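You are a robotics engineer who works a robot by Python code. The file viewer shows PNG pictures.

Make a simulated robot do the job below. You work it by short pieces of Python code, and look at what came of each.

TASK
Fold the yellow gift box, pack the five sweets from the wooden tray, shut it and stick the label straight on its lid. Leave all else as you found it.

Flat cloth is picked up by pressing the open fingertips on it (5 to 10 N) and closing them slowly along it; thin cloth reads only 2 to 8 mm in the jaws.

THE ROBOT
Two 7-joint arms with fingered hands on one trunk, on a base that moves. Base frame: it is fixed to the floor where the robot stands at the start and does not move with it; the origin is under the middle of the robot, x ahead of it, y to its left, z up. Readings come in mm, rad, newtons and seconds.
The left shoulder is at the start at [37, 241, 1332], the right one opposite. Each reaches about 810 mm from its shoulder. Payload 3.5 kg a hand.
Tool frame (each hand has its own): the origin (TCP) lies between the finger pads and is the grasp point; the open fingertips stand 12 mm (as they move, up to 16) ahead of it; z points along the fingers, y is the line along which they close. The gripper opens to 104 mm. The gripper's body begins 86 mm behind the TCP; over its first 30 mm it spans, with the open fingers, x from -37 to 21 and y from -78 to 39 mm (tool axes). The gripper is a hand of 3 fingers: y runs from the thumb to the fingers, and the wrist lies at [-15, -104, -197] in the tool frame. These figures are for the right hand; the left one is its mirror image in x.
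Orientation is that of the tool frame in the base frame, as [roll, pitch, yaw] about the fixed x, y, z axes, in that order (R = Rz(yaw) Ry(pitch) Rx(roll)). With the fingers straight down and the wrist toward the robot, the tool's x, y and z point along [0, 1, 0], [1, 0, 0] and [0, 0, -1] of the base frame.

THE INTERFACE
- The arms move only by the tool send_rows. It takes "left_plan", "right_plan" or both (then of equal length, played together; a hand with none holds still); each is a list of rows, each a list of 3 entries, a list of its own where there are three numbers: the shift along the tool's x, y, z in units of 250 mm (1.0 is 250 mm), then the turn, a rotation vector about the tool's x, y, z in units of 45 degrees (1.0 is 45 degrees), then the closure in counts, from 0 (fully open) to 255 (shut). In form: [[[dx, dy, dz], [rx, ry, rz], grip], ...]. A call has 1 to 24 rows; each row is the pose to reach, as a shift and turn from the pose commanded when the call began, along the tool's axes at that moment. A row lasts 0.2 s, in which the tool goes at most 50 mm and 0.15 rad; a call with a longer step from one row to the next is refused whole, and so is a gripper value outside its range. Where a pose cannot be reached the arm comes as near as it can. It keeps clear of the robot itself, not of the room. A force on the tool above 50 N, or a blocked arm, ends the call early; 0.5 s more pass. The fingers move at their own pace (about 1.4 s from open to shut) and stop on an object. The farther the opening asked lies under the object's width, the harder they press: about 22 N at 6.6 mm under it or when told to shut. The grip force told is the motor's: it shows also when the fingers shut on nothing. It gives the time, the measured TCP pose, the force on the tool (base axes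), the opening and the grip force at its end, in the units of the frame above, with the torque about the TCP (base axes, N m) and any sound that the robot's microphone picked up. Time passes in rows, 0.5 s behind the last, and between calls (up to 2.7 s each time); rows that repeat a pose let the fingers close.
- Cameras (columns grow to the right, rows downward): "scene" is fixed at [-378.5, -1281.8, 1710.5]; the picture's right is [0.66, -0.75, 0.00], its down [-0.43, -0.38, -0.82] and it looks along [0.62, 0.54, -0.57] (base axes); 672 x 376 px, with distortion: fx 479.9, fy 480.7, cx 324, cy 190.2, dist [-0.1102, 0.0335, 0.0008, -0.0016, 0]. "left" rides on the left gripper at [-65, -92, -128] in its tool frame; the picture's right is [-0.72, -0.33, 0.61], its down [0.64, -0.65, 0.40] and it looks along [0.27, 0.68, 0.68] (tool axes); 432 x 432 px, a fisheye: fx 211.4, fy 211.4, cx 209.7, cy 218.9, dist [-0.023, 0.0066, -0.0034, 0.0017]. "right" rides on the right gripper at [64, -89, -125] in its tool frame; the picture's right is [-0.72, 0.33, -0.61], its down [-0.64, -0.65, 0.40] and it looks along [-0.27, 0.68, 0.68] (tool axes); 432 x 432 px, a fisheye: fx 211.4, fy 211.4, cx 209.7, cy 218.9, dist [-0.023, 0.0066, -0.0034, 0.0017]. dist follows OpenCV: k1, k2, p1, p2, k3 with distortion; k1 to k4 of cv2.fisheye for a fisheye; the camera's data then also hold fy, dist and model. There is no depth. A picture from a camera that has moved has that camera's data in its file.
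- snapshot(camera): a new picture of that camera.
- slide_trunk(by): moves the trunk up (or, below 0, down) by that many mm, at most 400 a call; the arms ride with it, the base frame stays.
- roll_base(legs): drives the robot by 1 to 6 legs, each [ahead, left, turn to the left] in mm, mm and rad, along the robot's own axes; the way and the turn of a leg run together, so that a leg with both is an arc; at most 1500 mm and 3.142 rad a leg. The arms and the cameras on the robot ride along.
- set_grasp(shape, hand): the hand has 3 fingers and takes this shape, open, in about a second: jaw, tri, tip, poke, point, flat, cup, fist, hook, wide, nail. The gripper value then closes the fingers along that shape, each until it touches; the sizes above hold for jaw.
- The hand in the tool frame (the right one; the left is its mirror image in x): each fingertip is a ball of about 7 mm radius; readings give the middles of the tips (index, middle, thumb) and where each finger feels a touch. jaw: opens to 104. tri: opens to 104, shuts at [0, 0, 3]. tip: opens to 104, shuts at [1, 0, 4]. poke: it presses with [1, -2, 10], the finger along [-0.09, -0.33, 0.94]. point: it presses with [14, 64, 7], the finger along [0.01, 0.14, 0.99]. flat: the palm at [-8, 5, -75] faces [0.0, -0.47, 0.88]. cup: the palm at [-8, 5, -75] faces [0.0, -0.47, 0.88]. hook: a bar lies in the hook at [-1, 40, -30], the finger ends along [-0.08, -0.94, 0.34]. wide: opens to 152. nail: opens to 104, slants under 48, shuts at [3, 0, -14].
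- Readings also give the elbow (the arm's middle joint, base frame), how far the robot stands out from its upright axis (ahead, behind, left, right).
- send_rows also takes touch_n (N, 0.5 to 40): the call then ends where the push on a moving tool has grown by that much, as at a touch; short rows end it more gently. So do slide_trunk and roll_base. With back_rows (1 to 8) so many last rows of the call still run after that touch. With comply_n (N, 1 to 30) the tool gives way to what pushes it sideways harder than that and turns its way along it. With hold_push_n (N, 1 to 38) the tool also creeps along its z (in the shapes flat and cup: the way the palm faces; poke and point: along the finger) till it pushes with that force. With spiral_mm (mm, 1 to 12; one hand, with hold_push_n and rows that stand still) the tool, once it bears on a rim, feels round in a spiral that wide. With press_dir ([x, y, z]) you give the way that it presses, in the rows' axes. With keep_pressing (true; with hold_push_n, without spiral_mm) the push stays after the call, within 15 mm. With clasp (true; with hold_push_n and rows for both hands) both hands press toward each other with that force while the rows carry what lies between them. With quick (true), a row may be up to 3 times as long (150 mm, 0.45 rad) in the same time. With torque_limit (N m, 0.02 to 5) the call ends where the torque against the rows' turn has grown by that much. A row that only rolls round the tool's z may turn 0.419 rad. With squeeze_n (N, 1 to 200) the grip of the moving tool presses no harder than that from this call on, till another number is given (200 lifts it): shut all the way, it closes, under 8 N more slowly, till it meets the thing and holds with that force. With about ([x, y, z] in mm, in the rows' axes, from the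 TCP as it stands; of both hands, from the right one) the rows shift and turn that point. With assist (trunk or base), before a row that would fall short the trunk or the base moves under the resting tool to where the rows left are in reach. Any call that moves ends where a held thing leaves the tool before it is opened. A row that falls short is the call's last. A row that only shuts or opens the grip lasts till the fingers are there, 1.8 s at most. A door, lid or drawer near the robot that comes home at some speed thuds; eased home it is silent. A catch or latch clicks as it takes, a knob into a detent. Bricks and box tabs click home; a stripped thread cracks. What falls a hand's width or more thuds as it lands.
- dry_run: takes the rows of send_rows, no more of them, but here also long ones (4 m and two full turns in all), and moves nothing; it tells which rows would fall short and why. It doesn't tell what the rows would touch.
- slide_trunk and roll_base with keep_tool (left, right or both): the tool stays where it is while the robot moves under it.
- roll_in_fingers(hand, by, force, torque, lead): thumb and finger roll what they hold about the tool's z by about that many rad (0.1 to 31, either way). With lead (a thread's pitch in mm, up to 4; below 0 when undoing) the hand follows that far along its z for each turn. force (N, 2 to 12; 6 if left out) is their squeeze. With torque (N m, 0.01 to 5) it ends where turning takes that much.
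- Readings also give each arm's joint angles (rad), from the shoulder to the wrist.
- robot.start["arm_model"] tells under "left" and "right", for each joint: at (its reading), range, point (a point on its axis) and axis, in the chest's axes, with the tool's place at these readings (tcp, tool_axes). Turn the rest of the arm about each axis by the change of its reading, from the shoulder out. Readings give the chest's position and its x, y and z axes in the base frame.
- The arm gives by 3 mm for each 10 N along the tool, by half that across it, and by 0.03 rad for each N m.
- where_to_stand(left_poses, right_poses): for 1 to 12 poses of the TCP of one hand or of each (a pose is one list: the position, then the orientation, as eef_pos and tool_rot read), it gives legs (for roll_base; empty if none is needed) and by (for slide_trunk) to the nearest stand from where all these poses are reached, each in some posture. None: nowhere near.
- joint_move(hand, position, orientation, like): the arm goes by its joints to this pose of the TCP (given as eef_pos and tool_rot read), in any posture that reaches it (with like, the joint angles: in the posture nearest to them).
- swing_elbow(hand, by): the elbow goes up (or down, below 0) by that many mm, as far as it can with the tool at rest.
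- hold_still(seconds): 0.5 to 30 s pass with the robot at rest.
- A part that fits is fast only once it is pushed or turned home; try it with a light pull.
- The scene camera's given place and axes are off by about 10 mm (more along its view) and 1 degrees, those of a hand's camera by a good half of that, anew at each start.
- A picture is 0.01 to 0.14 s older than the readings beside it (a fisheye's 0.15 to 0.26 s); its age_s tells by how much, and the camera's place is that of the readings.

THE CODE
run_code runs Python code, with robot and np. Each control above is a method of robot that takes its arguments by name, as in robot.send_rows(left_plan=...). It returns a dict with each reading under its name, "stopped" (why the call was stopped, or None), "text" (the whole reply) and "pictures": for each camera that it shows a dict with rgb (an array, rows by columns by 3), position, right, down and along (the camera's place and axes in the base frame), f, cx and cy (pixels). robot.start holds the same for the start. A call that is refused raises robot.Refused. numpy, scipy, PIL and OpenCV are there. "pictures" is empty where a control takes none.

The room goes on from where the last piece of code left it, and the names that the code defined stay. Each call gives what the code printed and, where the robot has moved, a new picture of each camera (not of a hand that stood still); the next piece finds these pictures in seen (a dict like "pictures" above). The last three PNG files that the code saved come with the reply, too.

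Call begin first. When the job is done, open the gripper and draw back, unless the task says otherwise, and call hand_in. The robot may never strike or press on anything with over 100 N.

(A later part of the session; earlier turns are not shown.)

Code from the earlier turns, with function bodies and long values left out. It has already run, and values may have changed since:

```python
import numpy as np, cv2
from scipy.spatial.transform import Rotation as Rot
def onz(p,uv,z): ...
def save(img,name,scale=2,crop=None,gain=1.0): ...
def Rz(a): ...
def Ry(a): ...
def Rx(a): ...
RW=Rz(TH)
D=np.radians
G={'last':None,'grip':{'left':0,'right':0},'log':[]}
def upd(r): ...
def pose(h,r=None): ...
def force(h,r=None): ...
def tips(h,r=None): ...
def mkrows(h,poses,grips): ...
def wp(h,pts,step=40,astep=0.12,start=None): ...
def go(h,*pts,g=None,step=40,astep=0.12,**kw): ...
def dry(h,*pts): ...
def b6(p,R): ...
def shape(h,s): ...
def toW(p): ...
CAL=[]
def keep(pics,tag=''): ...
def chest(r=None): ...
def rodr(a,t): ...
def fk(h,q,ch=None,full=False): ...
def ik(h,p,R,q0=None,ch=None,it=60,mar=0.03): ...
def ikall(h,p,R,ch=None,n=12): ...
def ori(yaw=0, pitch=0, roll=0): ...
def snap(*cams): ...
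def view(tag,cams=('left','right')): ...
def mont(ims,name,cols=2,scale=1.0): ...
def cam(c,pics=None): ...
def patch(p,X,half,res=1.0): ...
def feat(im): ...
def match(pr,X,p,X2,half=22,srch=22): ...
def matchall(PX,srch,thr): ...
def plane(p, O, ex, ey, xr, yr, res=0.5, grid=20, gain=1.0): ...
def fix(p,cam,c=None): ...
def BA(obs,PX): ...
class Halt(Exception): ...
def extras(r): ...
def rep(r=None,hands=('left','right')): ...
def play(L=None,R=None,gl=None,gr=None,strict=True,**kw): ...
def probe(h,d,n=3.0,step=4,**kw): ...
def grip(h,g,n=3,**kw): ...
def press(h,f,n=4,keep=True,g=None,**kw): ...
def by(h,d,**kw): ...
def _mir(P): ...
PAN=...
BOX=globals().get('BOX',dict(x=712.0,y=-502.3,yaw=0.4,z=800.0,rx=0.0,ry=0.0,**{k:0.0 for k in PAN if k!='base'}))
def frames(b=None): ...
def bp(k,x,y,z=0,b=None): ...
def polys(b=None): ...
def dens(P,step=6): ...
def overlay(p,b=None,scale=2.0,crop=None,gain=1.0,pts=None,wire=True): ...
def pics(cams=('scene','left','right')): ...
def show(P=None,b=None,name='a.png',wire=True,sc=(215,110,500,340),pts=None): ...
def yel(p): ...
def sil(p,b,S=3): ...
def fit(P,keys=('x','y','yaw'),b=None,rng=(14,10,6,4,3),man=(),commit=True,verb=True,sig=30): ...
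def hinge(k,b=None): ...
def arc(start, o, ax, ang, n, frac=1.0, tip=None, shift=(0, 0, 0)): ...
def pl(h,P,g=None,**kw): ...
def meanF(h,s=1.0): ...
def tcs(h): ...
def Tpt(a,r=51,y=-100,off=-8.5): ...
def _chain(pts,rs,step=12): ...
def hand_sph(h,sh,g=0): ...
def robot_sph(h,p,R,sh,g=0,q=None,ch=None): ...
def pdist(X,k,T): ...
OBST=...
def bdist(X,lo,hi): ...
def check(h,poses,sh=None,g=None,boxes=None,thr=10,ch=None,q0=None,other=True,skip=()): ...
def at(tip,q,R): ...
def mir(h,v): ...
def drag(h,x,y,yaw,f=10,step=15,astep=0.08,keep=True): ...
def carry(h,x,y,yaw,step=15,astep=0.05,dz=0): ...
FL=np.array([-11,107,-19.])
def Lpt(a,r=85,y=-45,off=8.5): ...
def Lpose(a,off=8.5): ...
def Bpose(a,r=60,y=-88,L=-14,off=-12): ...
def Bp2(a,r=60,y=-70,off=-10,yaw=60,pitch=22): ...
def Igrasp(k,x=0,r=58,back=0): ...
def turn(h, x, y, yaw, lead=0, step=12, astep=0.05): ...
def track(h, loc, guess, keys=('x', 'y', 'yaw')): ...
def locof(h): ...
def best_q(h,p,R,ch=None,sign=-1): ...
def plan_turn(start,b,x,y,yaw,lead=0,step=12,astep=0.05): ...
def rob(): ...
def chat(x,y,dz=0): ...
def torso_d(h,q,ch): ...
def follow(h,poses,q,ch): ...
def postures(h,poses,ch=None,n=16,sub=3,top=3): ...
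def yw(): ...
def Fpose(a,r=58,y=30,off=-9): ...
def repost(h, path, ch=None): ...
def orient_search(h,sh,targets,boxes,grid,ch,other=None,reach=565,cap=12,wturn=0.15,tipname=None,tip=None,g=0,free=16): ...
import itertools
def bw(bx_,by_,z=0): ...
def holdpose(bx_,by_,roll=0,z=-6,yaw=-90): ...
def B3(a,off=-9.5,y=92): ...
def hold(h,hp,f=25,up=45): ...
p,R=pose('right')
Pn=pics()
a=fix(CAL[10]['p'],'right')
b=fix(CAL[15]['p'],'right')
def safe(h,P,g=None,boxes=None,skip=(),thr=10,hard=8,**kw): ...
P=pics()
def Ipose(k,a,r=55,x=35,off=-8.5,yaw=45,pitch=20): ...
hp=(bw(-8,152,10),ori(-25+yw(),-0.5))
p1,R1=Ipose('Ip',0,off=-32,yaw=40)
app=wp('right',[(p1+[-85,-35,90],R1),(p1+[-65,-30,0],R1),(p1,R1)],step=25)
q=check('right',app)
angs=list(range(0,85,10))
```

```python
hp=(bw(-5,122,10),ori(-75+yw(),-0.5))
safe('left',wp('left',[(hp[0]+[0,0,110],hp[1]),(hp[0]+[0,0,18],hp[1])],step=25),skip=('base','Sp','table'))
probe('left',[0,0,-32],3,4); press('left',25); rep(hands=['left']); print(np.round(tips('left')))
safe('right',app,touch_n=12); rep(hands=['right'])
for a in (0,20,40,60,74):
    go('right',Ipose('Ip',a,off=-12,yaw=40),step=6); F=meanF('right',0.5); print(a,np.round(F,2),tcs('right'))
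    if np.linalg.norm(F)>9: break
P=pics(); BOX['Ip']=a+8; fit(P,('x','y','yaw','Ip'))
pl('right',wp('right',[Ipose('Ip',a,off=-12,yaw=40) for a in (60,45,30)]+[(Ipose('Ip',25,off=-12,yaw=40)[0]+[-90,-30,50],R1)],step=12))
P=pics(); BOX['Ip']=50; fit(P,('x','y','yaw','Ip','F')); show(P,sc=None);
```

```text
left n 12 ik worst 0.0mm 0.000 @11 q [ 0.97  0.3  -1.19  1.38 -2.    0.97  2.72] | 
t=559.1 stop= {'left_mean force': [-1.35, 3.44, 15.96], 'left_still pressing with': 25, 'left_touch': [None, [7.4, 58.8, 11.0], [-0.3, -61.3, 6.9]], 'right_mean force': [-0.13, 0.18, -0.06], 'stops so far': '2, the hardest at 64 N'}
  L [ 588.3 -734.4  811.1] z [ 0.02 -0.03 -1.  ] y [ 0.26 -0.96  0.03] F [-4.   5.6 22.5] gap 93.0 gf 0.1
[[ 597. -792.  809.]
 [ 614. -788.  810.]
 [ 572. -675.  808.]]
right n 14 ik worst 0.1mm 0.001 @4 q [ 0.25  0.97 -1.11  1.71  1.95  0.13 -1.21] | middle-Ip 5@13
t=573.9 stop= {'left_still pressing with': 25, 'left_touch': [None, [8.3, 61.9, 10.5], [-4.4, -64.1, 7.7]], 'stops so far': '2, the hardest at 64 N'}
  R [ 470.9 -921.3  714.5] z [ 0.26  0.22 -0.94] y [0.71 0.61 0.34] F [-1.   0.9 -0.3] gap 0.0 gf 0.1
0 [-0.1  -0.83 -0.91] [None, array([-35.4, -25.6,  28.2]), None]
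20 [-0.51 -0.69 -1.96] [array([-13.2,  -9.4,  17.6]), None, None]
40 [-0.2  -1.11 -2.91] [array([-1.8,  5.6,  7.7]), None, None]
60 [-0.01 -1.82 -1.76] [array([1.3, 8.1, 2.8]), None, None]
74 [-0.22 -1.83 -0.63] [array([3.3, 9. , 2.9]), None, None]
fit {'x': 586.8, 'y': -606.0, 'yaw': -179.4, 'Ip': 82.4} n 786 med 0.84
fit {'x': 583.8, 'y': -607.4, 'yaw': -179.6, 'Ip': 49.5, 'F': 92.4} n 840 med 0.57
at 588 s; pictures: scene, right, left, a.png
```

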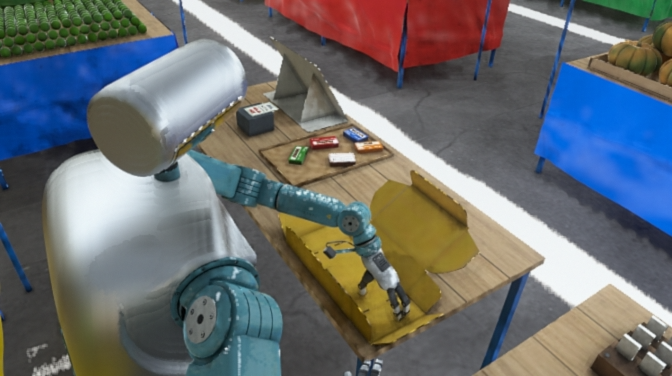

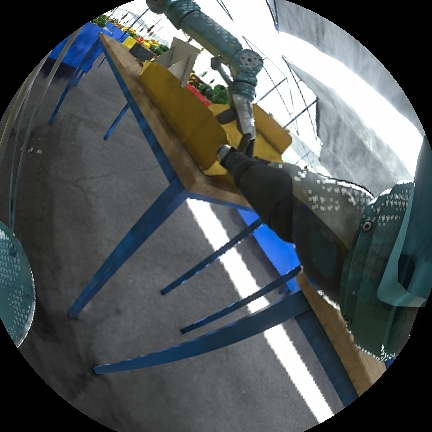

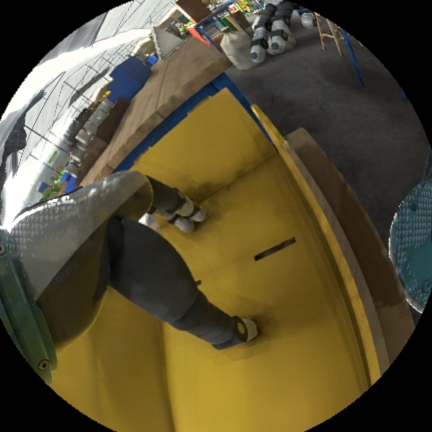

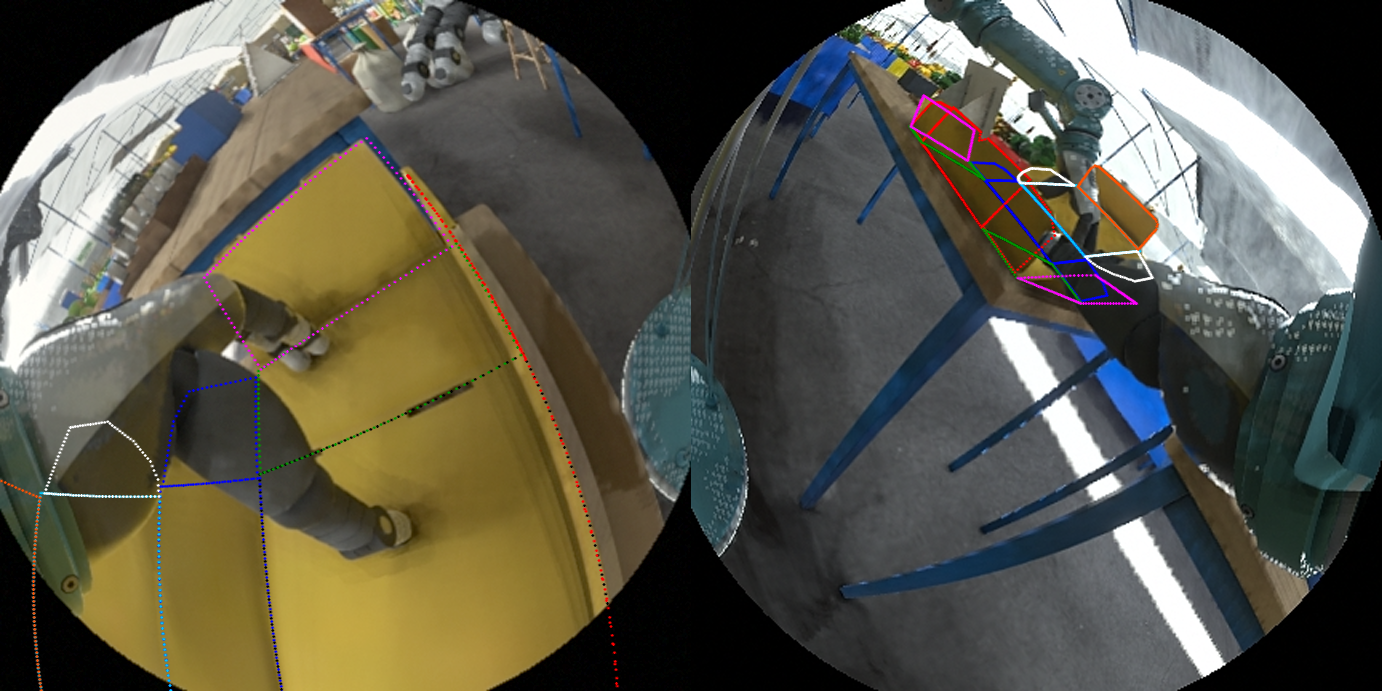

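```python
safe('right',wp('right',[([400,-960,900],ori(50,15)),([440,-1010,970],ori(50,10))]))
safe('left',wp('left',[pose('left')[0]+[0,10,120],([560,-520,950],ori(-80,10))]),skip=('base','Sp','table'))
r=upd(robot.roll_base(legs=[[60,200,0]])); print(rob()); rep()
P=pics(); fit(P,('x','y','yaw','Ip','Im','B'))
g=Igrasp('Im',-45); app=wp('left',[(Igrasp('Im',-45,back=70)[0]+[0,0,20],g[1]),Igrasp('Im',-45,back=60),g],step=25)
check('left',app+plan_turn(g,BOX,585,-497,-180),g=160,skip=('Sm',))
```

```text
right n 6 ik worst 0.2mm 0.000 @1 q [-1.05  1.33  0.86  2.35  1.63 -0.65 -0.48] | 
left n 10 ik worst 0.0mm 0.000 @7 q [ 0.86  0.95 -0.81  1.76 -1.39  1.12  2.26] | 
[ 1.64789175e+02 -5.13749373e+02 -5.85941763e-03]
t=596.9 stop= {'stops so far': '2, the hardest at 64 N'}
  L [ 619.1 -319.3  939.4] z [ 0.01 -0.14 -0.99] y [ 0.17 -0.97  0.14] F [ 0.  -0.4  0.6] gap 95.4 gf 0.0
  R [ 502.3 -811.2  969.9] z [ 0.11  0.14 -0.98] y [0.63 0.75 0.18] F [-0.2 -0.2  0.7] gap 96.1 gf 0.1
fit {'x': 583.3, 'y': -610.9, 'yaw': -179.6, 'Ip': 50.8, 'Im': 45.2, 'B': 29.7} n 1029 med 0.56
left n 21 ik worst 0.1mm 0.000 @19 q [ 0.85  0.54 -0.65  0.4  -0.91  1.77  1.05] | index-Im -6@13, middle-Im -6@13, thumb-tray 8@20
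at 597 s; pictures: scene, right, left
```

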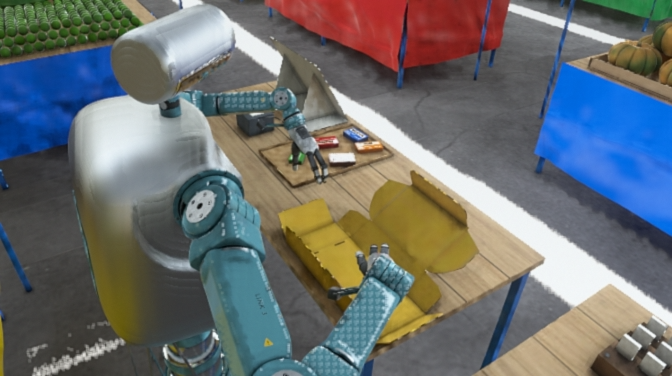

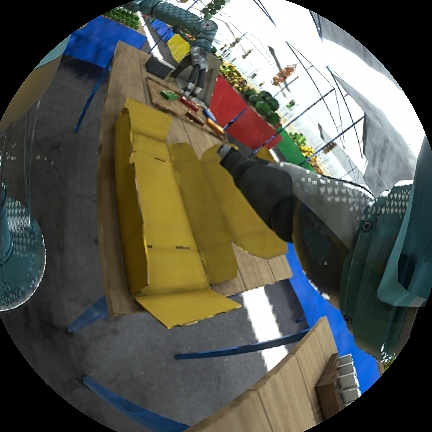

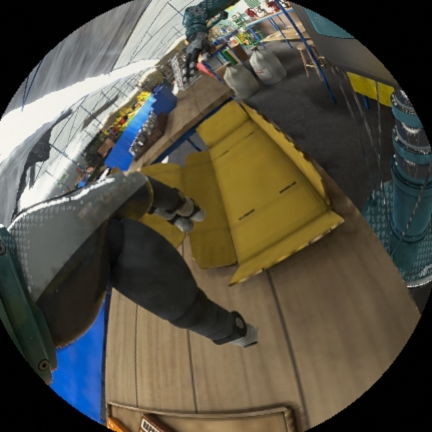

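```python
g=Igrasp('Im',-32); app=wp('left',[(Igrasp('Im',-32,back=70)[0]+[0,0,20],g[1]),Igrasp('Im',-32,back=60),g],step=25)
safe('left',app,160); grip('left',255,2,squeeze_n=22); loc=locof('left')
safe('left',turn('left',585,-505,-180),skip=tuple(PAN))
P=track('left',loc,-180)
grip('left',160,3)
p,R=pose('left'); safe('left',wp('left',[p-R[:,2]*45+[0,0,12],([560,-290,940],ori(-80,10))],step=25))
P=pics(); fit(P,('x','y','yaw','Im','Ip','B','F')); show(P,sc=None); rep()
```

```text
left n 11 ik worst 0.0mm 0.000 @5 q [ 0.59  0.57 -0.63  1.06 -0.9   1.35  1.3 ] | 
left n 9 ik worst 0.0mm 0.000 @8 q [ 0.73  0.62 -0.62  0.66 -0.86  1.67  1.14] | 
fit {'x': 590.0, 'y': -505.4, 'yaw': -178.9} n 925 med 0.83
left n 9 ik worst 0.1mm 0.001 @3 q [ 0.65  1.17 -0.74  1.98 -1.32  1.    2.21] | 
fit {'x': 589.6, 'y': -504.7, 'yaw': -179.1, 'Im': 45.0, 'Ip': 49.5, 'B': 30.1, 'F': 90.8} n 1140 med 0.63
t=610.9 stop= {'stops so far': '2, the hardest at 64 N'}
  L [ 560.3 -289.5  940.2] z [ 0.03 -0.17 -0.99] y [ 0.17 -0.97  0.17] F [ 0.2  0.2 -0.1] gap 39.1 gf 0.1
  R [ 502.4 -810.8  969.8] z [ 0.11  0.14 -0.98] y [0.63 0.75 0.18] F [ 0.2 -0.2 -0.4] gap 96.1 gf 0.0
at 611 s; pictures: scene, left, a.png
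```

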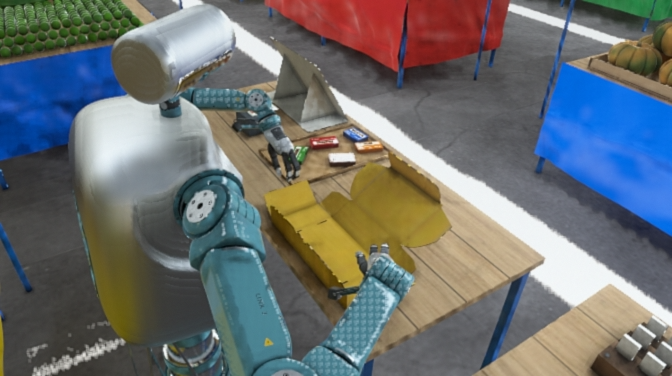

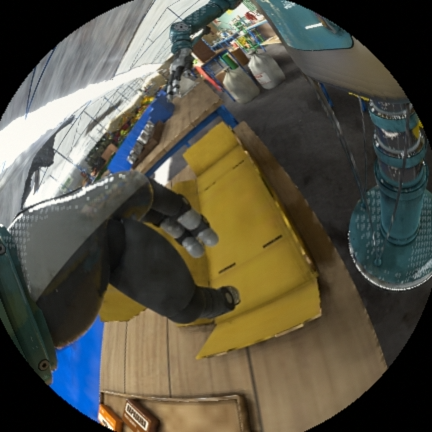

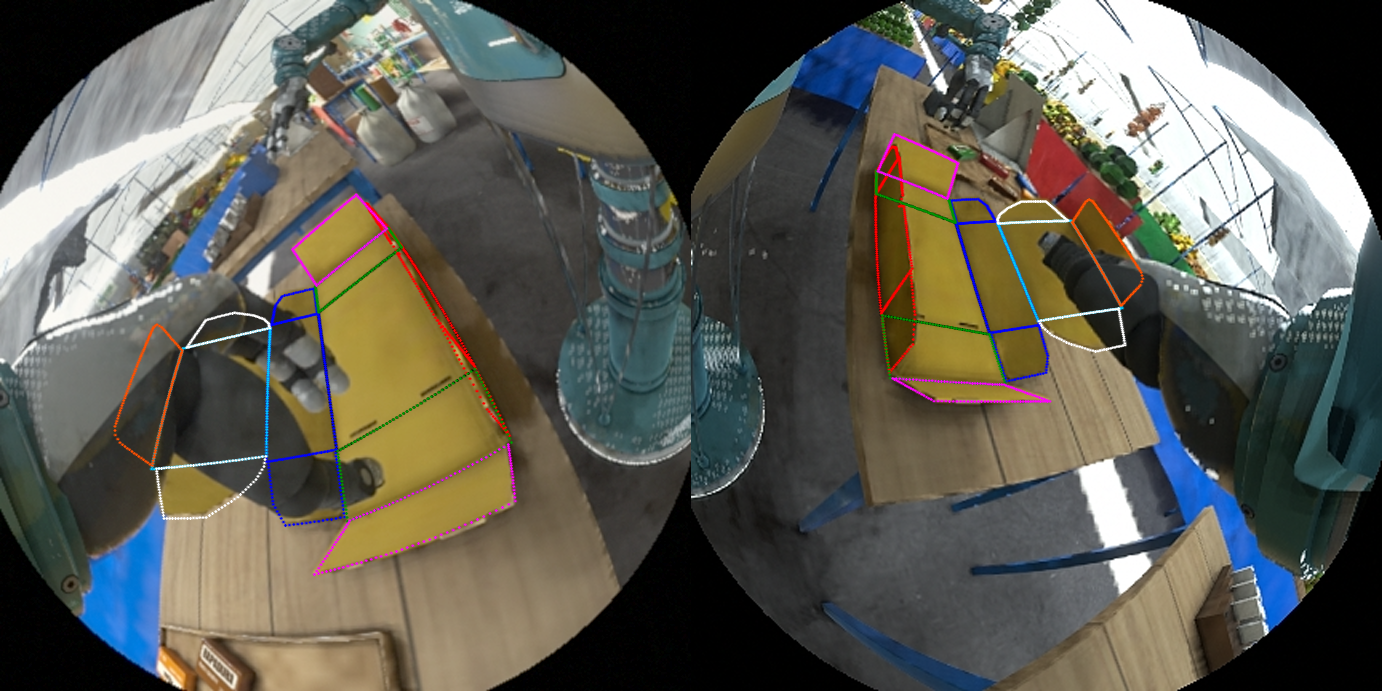

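```python
go('left',([580,-340,960],ori(-85,5)))
shape('left','wide')
safe('right',wp('right',[([520,-830,970],ori(75,12))]))
r=upd(robot.roll_base(legs=[[110,-70,0]],keep_tool='left')); print(rob()); rep()
P=pics(); fit(P,('x','y','yaw','B'))
p1,R1=B3(29,-24,100); fdir=R1@np.array([0,.82,.57]); fh=fdir*[1,1,0]
app=wp('right',[(p1-fh*125+[0,0,110],R1),(p1-fh*95+[0,0,16],R1),(p1-fh*60+[0,0,3],R1),(p1,R1)],step=20)
angs=list(range(29,96,6)); path=[B3(a) for a in angs]
q=check('right',app,thr=25); check('right',path,boxes=[dict(BOX,B=a) for a in angs],q0=q,thr=25)
print(dry('right',*app[::3],*path))
```

```text
right n 4 ik worst 0.0mm 0.000 @3 q [-0.69  1.54  0.5   2.    2.28 -0.89 -1.3 ] | 
[ 2.75265333e+02 -5.88288413e+02 -3.85941763e-03]
t=617.3 stop= {'stops so far': '2, the hardest at 64 N'}
  L [ 579.4 -340.6  958. ] z [ 0.01 -0.09 -1.  ] y [ 0.09 -0.99  0.09] F [-0.2  0.6  0.3] gap 151.5 gf 0.0
  R [ 628.6 -899.3  969.8] z [ 0.05  0.2  -0.98] y [0.26 0.94 0.21] F [-0.9  0.1  0.2] gap 96.1 gf 0.1
fit {'x': 589.5, 'y': -503.7, 'yaw': -179.1, 'B': 29.1} n 882 med 0.75
right n 21 ik worst 103.0mm 0.523 @16 q [-1.12  2.54  0.41  1.79  0.89  0.36 -0.03] | middle-Dp -2@20, thumb-Bp 1@20, index-Dp 5@20, middle-L 9@20, index-Bp 9@20, thumb-table 10@20, index-B 10@20, cam-table 10@20, index-L 12@20, index-table 15@20, body-Dp 18@20, middle-B 22@20, middle-Bp 24@20, middle-table 24@20
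right n 12 ik worst 130.3mm 0.245 @0 q [-1.12  2.54  0.38  1.92  1.18  0.52 -1.27] | middle-Dp -11@2, index-Dp -10@0, thumb-Bp -10@1, middle-L -6@0, index-B -5@1, index-Bp -4@1, index-L -3@0, middle-B -2@5, middle-Bp -0@6, cam-table 1@4, body-Bp 9@11, body-Dp 15@1, thumb-table 18@6, body-Ip 23@11, thumb-B 23@0, thumb-Sp 24@11
every row is in reach
right fingertips at the last pose, as now bent (base frame): [[449.0, -796.0, 850.0], [455.0, -780.0, 868.0], [439.0, -846.0, 835.0]]
at 617 s; pictures: scene, right, left
```

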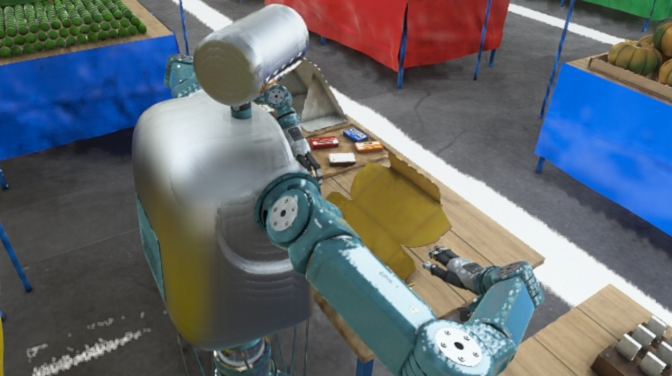

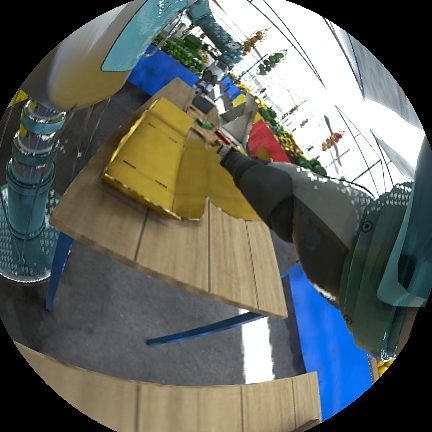

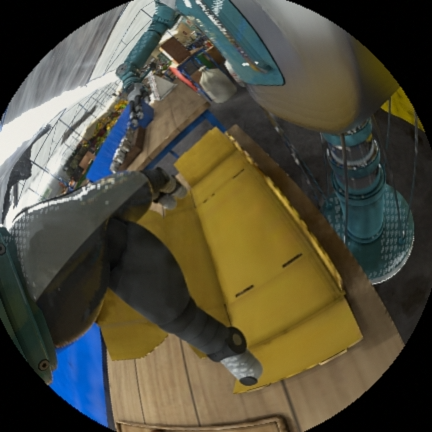

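```python
src=open('lib3.py').read().replace("        s=np.abs(dq).max();","        mid=(lo+hi)/2; gq=-((q-mid)/((hi-lo)/2))**5*0.15 if k<6 else 0*q\n        dq=dq+(np.eye(7)-np.linalg.pinv(J)@J)@gq\n        s=np.abs(dq).max();").replace("if np.linalg.norm(e)<1e-3: break","if np.linalg.norm(e)<1e-3 and k>0: break")
open('lib3.py','w').write(src); exec(src)
KO=np.array([(106,16,-24),(116,10,-36),(126,5,-46),(132,0,-54),(132,-5,-60),(132,-12,-70)],float)
p1,R1=B3(29,-24,100); fdir=R1@np.array([0,.82,.57]); fh=fdir*[1,1,0]
app=wp('right',[(p1-fh*125+[0,0,110],R1),(p1-fh*95+[0,0,16],R1),(p1-fh*60+[0,0,3],R1),(p1,R1)],step=20)
path=[B3(a) for a in angs]
q=check('right',app,thr=25); check('right',path,boxes=[dict(BOX,B=a) for a in angs],q0=q,thr=25)
hp=holdpose(26,-85,11); hold('left',hp,28)
safe('right',app[:-8],touch_n=12); rep(hands=['right']); print(G['last']['right_joint angles'],RW.T@G['last']['right_elbow'])
```

```text
right n 21 ik worst 115.8mm 0.445 @18 q [-1.12  2.54  0.34  1.77  1.14  0.48 -0.31] | middle-Dp -6@20, thumb-Bp -2@20, index-Dp 2@20, middle-L 8@20, index-Bp 9@20, index-B 9@20, index-L 11@20, thumb-table 14@20, body-Dp 15@20, index-table 16@20, middle-B 22@20, middle-table 24@20, middle-Bp 24@20
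right n 12 ik worst 128.4mm 0.219 @0 q [-1.12  2.54  0.4   1.93  1.19  0.46 -1.31] | thumb-Bp -10@2, middle-Dp -10@3, index-Dp -9@1, middle-L -7@0, index-B -5@2, index-Bp -5@2, index-L -5@0, middle-B -3@6, middle-Bp -0@7, body-Dp 7@4, body-Bp 14@11, thumb-Dp 24@0, thumb-B 25@0
left n 8 ik worst 0.0mm 0.000 @5 q [ 0.26  1.06 -0.87  2.25 -2.14  0.8   2.42] | 
t=622.4 stop= {'left_mean force': [-1.03, 3.43, 18.92], 'left_still pressing with': 28, 'left_touch': [[-8.3, 86.5, -11.1], [7.6, 88.6, -6.8], [0.5, -84.6, -12.3]], 'right_mean force': [-0.24, -0.16, -0.36], 'stops so far': '2, the hardest at 64 N'}
  L [ 565.1 -420.5  792.6] z [ 0.2  -0.01 -0.98] y [ 0.01 -1.    0.01] F [-3.   4.  27.8] gap 152.0 gf 0.1
right n 13 ik worst 63.8mm 0.360 @12 q [-1.12  2.39  0.58  1.69  2.83 -0.38 -2.09] | 
t=634.0 stop= {'left_still pressing with': 28, 'left_touch': [[-9.4, 85.5, -10.0], [7.0, 87.5, -7.5], [-1.0, -85.0, -10.7]], 'stops so far': '2, the hardest at 64 N'}
  R [ 806.9 -801.4  852.3] z [ 0.31  0.36 -0.88] y [-0.28  0.92  0.27] F [-1.3  0.1  0.8] gap 96.1 gf 0.1
[0.757, 0.553, -0.506, 1.056, 1.723, -1.386, -1.986] [ 512.04431282 -971.5428512  1038.5       ]
at 634 s; pictures: scene, right, left
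```

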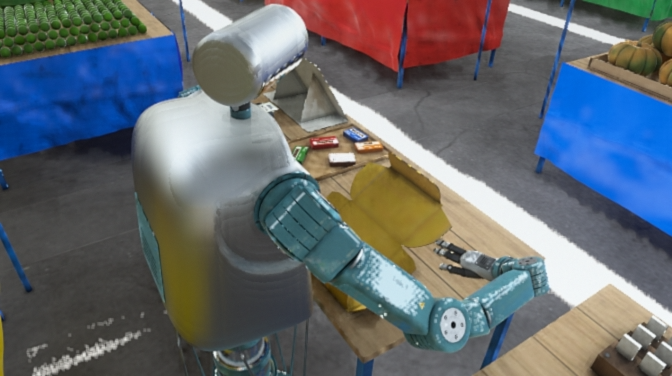

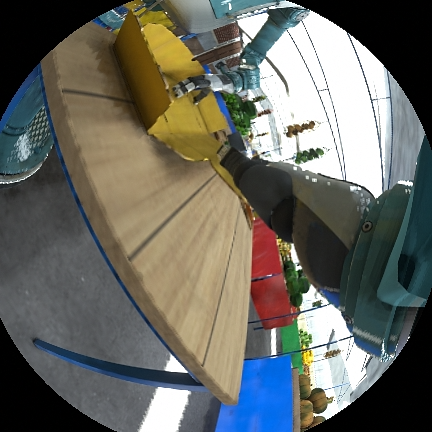

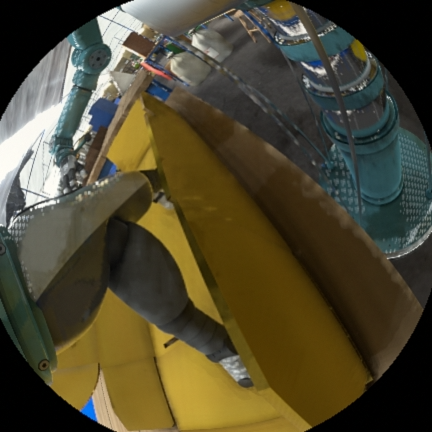

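```python
safe('right',app[-8:],touch_n=10); rep(hands=['right'])
for a in (29,38,47,56,65,74,82):
    r=go('right',B3(a),step=7,astep=0.07,touch_n=10); F=meanF('right',0.5); print(a,np.round(F,2),tcs('right'),r['stopped'])
    if np.linalg.norm(F)>10 or r['stopped']: break
P=pics(); BOX.update(B=a,L=5); fit(P,('x','y','yaw','B','L')); show(P);
```

```text
right n 8 ik worst 0.0mm 0.000 @2 q [ 0.72  0.32 -0.58  0.94  1.61 -1.19 -2.04] | middle-Dp -6@7, thumb-Bp -2@7, index-Dp 2@7, middle-L 8@7, index-Bp 9@7, index-B 9@7
t=640.4 stop= {'left_still pressing with': 28, 'left_touch': [[-9.2, 85.7, -10.4], [6.4, 87.1, -6.6], [-0.6, -85.0, -11.6]], 'stops so far': '2, the hardest at 64 N'}
  R [ 802.1 -696.1  781.3] z [ 0.32  0.36 -0.88] y [-0.27  0.92  0.27] F [-0.4  0.1 -0.1] gap 96.1 gf 0.1
29 [ 0.4  -0.3  -0.64] [None, array([ -4.3, -73.8,  35.7]), None] None
38 [ 0.28 -0.19 -0.7 ] [None, array([ -3., -72.,  38.]), None] None
47 [ 1.39  0.06 -0.29] [None, array([ -4.4, -66.4,  33.4]), None] None
56 [ 1.84  0.32 -0.65] [None, array([ -5.8, -41.3,  24.6]), None] None
65 [ 2.27 -0.64 -0.48] [None, array([ -4.2, -41.8,  21.9]), None] None
74 [ 2.77  0.63 -0.22] [None, array([ -6.1, -42. ,  23. ]), None] None
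82 [2.47 1.25 0.08] [None, array([ -5.3, -18.4,   8.8]), None] None
fit {'x': 589.3, 'y': -504.1, 'yaw': -179.7, 'B': 82.5, 'L': 0.4} n 674 med 0.52
at 653 s; pictures: scene, right, a.png, as.png
```

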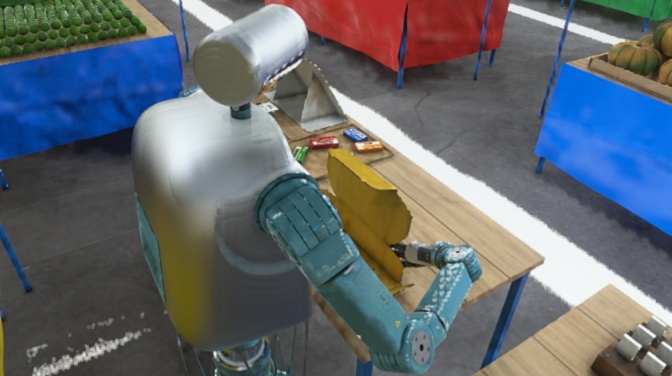

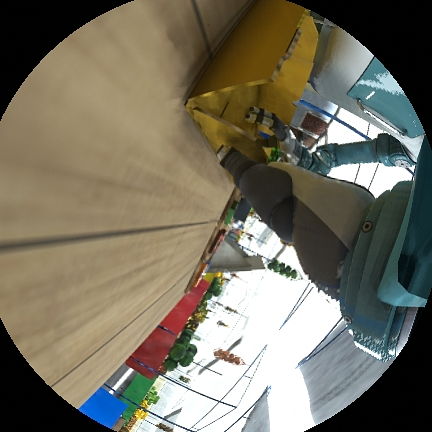

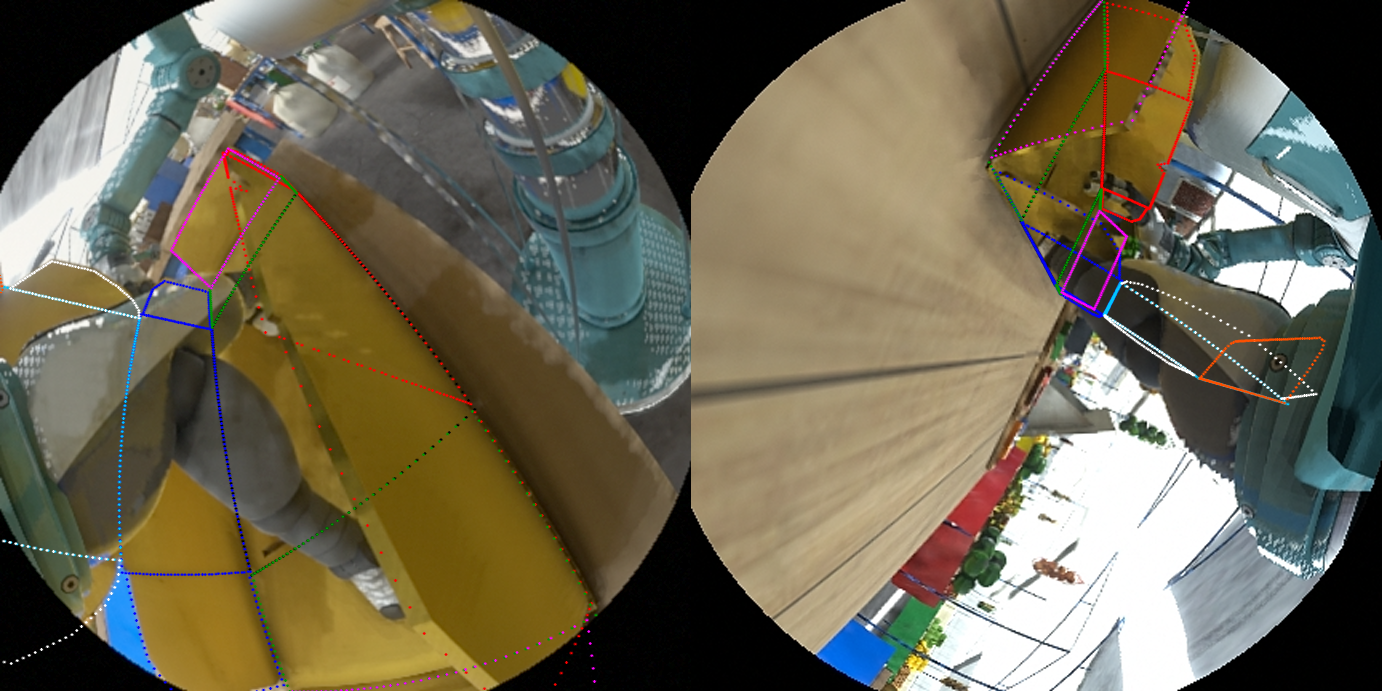

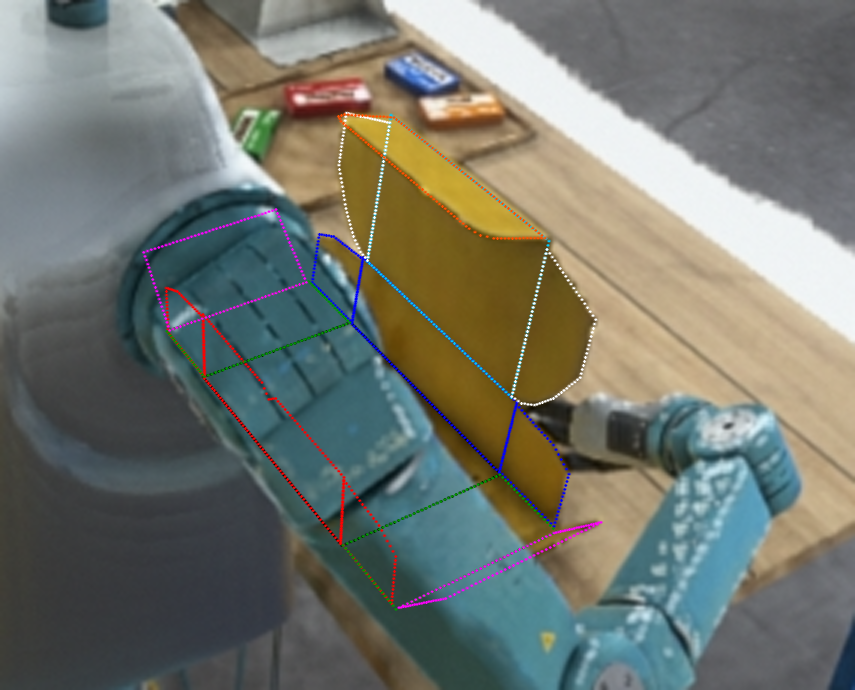

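```python
grid=list(itertools.product(range(110,156,5),range(-45,6,5),range(-100,-29,10)))
angs=[82,92,102,112,120,127]; bx=[dict(BOX,B=a,L=min(0,105-a)) for a in angs]
tg=[bp('B',-83-64,92,-9.5,b) for b in bx]
path=orient_search('right','flat',tg,bx,grid,chest(),cap=8,free=25)
full=wp('right',path,step=8,astep=0.06)
check('right',path,boxes=bx,thr=20); print(dry('right',*path))
check('left',[pose('left')]*6,boxes=[dict(BOX,B=a,L=0) for a in (95,100,105,110,115,120)],skip=('base','table','Sm'),thr=5)
for a in (95,100,105,110): check('left',[pose('left')],boxes=dict(BOX,B=a,L=0),skip=('base','table','Sm'),thr=25)
```

```text
flat [((155, -35, -100), 8), ((155, -35, -100), 9), ((155, -35, -100), 11), ((155, -35, -100), 12), ((155, -35, -100), 12), ((155, -35, -100), 9)]
right n 6 ik worst 165.7mm 0.798 @1 q [ 0.03  0.34 -0.07  1.71  1.46 -1.51 -2.97] | middle-B 1@2, middle-L 7@0, middle-Dp 8@0, middle-Bp 8@0, index-B 9@5, index-Bp 16@5
right hand would fall short: row 2, 3, 4, 5, 6, 7, 8 (row 2: joint 7 at its end (1 is at the shoulder); short by 25.0 mm and 0.314 rad; another posture of the arm reaches the last pose; with assist the robot looks for a place from which the rows are in reach)
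right fingertips at the last pose, as now bent (base frame): [[438.0, -784.0, 849.0], [421.0, -770.0, 860.0], [460.0, -833.0, 843.0]]
left n 6 ik worst 0.0mm 0.000 @1 q [ 0.23  1.03 -0.87  2.18 -2.13  0.75  2.34] | body-Dm -22@5, fore-Dm -13@5
left n 1 ik worst 0.0mm 0.000 @0 q [ 0.27  1.04 -0.93  2.18 -2.14  0.72  2.37] | thumb-F 17@0, thumb-Fm 19@0, body-F 20@0, body-Fm 24@0, index-F 25@0
left n 1 ik worst 0.0mm 0.000 @0 q [ 0.27  1.04 -0.93  2.18 -2.14  0.72  2.37] | thumb-F 17@0, thumb-Fm 19@0, body-F 20@0, body-Fm 24@0, index-F 25@0
left n 1 ik worst 0.0mm 0.000 @0 q [ 0.27  1.04 -0.93  2.18 -2.14  0.72  2.37] | thumb-F 17@0, thumb-Fm 19@0, body-F 20@0, body-Fm 24@0, index-F 25@0
left n 1 ik worst 0.0mm 0.000 @0 q [ 0.27  1.04 -0.93  2.18 -2.14  0.72  2.37] | body-Dm 12@0, thumb-F 17@0, fore-Dm 18@0, thumb-Fm 19@0, body-F 20@0, body-Fm 24@0, index-F 25@0
at 653 s; pictures: scene
```

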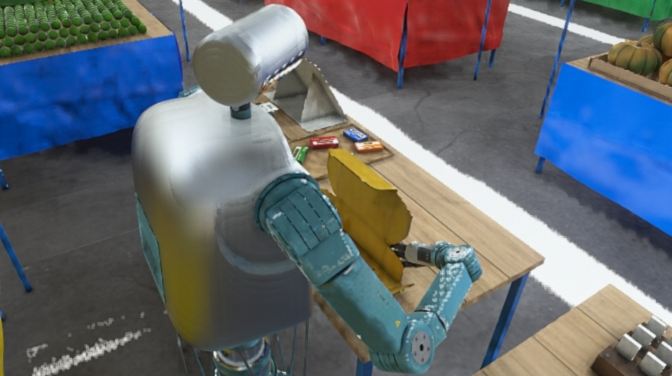

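```python
def forient(az,el,roll,h='right'):
    # flat hand: fingers point along azimuth az, el below level; roll 0 = palm down, + = thumb up
    s=1 if h=='right' else -1
    return Rz(D(az))@Ry(D(el))@Rx(D(s*roll))@ori(0,35)
R=pose('right')[1]; f=R@np.array([0,.819,.574]); az=np.degrees(np.arctan2(f[1],f[0])); el=np.degrees(np.arcsin(-f[2]))
Rr0=(Rz(D(az))@Ry(D(el))).T@R@ori(0,35).T; print(az,el,np.degrees(Rot.from_matrix(Rr0).as_rotvec()))
def B4(a,az,el,roll,r=64,y=92,off=-9.5): return at(FL,bp('B',-83-r,y,off,dict(BOX,B=a)),forient(az,el,roll))
for cand in ([(85,118,28,-35),(90,122,35,0),(95,118,35,35),(105,112,35,55),(115,112,38,55),(127,115,42,50)],
             [(85,115,32,-35),(90,118,42,0),(95,112,42,35),(105,108,42,60),(115,108,45,60),(127,110,48,55)]):
    path=[B4(*c) for c in cand]; full=wp('right',path,step=8,astep=0.06)
    check('right',path,boxes=[dict(BOX,B=c[0],L=min(0,112-c[0])) for c in cand],thr=15); print(dry('right',*path))
```

```text
100.27553371927037 21.10507615515933 [-6.91536441e+01 -2.40718234e-02  1.34293526e-02]
right n 6 ik worst 0.1mm 0.000 @2 q [ 0.93  0.52 -1.06  1.55  1.61 -1.61 -0.37] | thumb-Dp -8@2, index-B -8@1, index-L -8@2, index-Dp -6@1, index-Bp -5@1, thumb-Bp -2@0, middle-B 1@0, thumb-L 4@3, middle-L 5@0, middle-Dp 7@0, middle-Bp 10@0
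every row is in reach
right fingertips at the last pose, as now bent (base frame): [[402.0, -772.0, 877.0], [420.0, -770.0, 860.0], [385.0, -792.0, 924.0]]
right n 6 ik worst 0.0mm 0.000 @2 q [ 0.91  0.54 -1.04  1.68  1.54 -1.61 -0.09] | thumb-Dp -10@2, index-L -9@2, index-Dp -9@1, index-B -7@0, thumb-Bp -7@0, thumb-L -6@3, index-Bp -5@0, middle-B 1@0, middle-L 4@0, middle-Dp 6@0, middle-Bp 9@0, body-Dp 12@0
every row is in reach
right fingertips at the last pose, as now bent (base frame): [[403.0, -767.0, 878.0], [420.0, -770.0, 860.0], [387.0, -780.0, 928.0]]
at 653 s; pictures: scene
```

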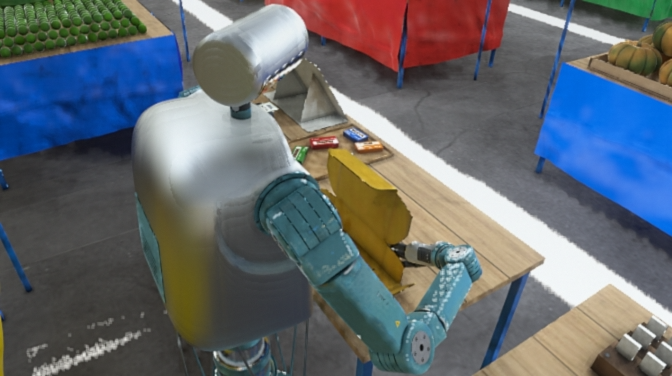

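```python
seq=[B4(82,116,27,-35,off=-14),B4(84,124,33,0,off=-22),B4(88,122,33,35,off=-20),B4(98,116,33,58),B4(108,114,35,60),B4(117,114,38,58),B4(125,116,42,55)]
for i,s in enumerate(seq):
    r=go('right',s,step=7,astep=0.09); F=meanF('right',0.5); print(i,np.round(F,2),tcs('right'),np.round(force('left'),1))
    if np.linalg.norm(F)>12: break
P=pics(); BOX.update(B=124,L=-8); fit(P,('x','y','yaw','B','L')); show(P);
```

```text
0 [ 3.45 -0.24 -1.63] [array([-8. , -1.4,  1.8]), None, None] [-1.9  2.3 27.2]
1 [2.13 0.07 0.78] [array([-7.3,  3.9,  1.6]), None, None] [-2.4  2.2 27.9]
2 [ 3.3  -8.57 -5.12] [array([-5.8,  5.8,  1. ]), None, array([-6.4,  3.9,  3.8])] [-2.2  8.9 29.7]
3 [  8.62 -16.44  -9.26] [array([ 5.4, -5. , 14.5]), None, array([-4.2,  6.6,  3.7])] [-3.  13.5 31.4]
fit {'x': 591.7, 'y': -494.7, 'yaw': -178.2, 'B': 132.2, 'L': -25.1} n 419 med 0.95
at 664 s; pictures: scene, right, left, a.png, as.png
```

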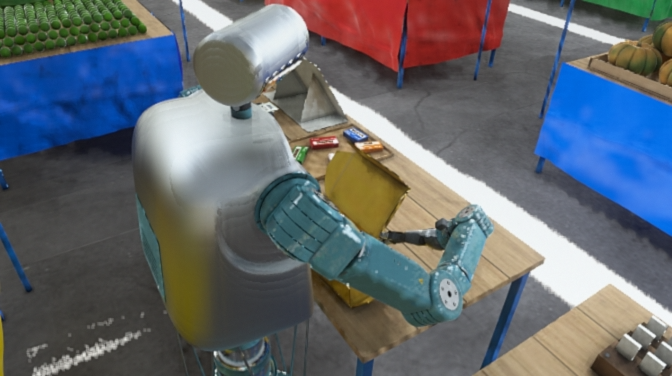

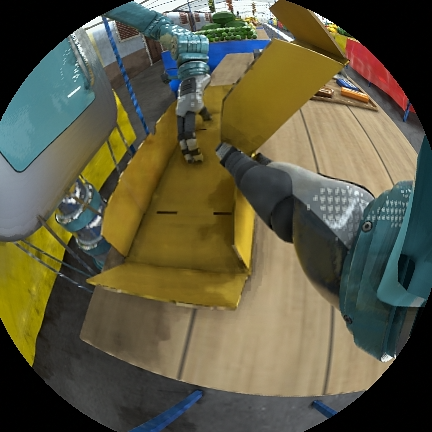

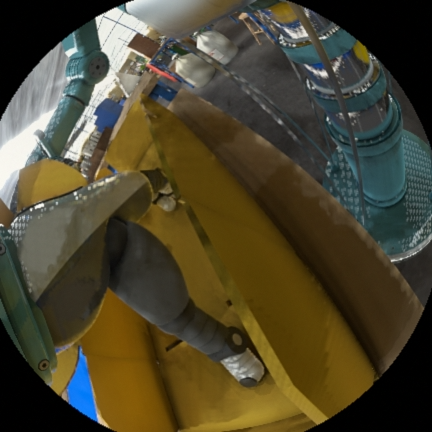

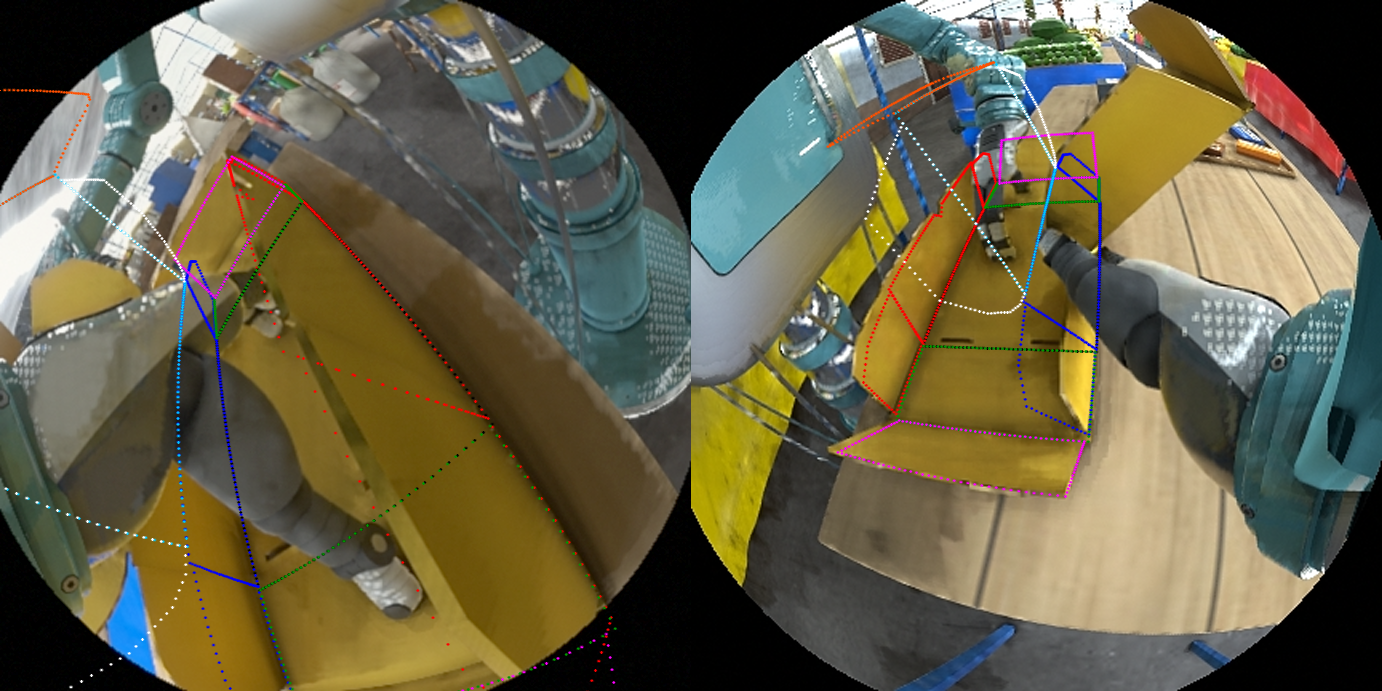

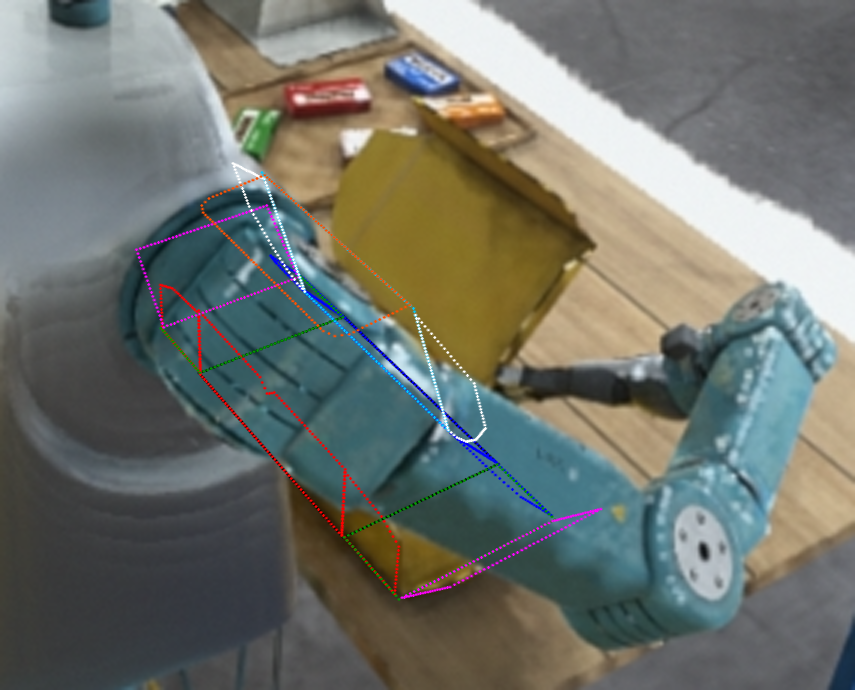

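```python
p,R=pose('right'); f=R@np.array([0,.819,.574])
for i in range(4):
    r=go('right',pose('right')[0]-f*12+[3,0,0],step=5); print(np.round(force('right'),1),tcs('right'))
P=pics(); rep()
mont([P['right']['rgb'],P['left']['rgb']],'a.png',2,1.6); save(P['scene']['rgb'],'b.png',4,(300,120,500,320))
```

```text
[  4.5  -7.1 -10.2] [array([1. , 4. , 7.4]), None, array([-4. ,  8. ,  5.3])]
[  4.    0.7 -11.7] [array([1.8, 4.6, 6.2]), None, array([-4.4,  8.3,  5.7])]
[ 1.5 -4.  -2.3] [array([15.7, -4.7, 10.5]), array([-1.3,  8.8, -0.1]), None]
[ 0.2 -0.6  0.3] [None, None, None]
t=669.3 stop= {'left_still pressing with': 28, 'left_touch': [[-6.6, 83.1, -8.8], [6.7, 85.6, -6.3], [-0.7, -84.1, -10.7]], 'stops so far': '2, the hardest at 64 N'}
  L [ 567.3 -421.5  793.3] z [ 0.2  -0.02 -0.98] y [ 0.02 -1.    0.02] F [-2.   3.8 29.1] gap 151.4 gf 0.0
  R [ 671.2 -731.5  911. ] z [-0.73 -0.09 -0.67] y [ 0.06  0.98 -0.19] F [ 0.2 -0.6  0.3] gap 0.0 gf 0.1
at 669 s; pictures: scene, right, left, a.png, b.png
```

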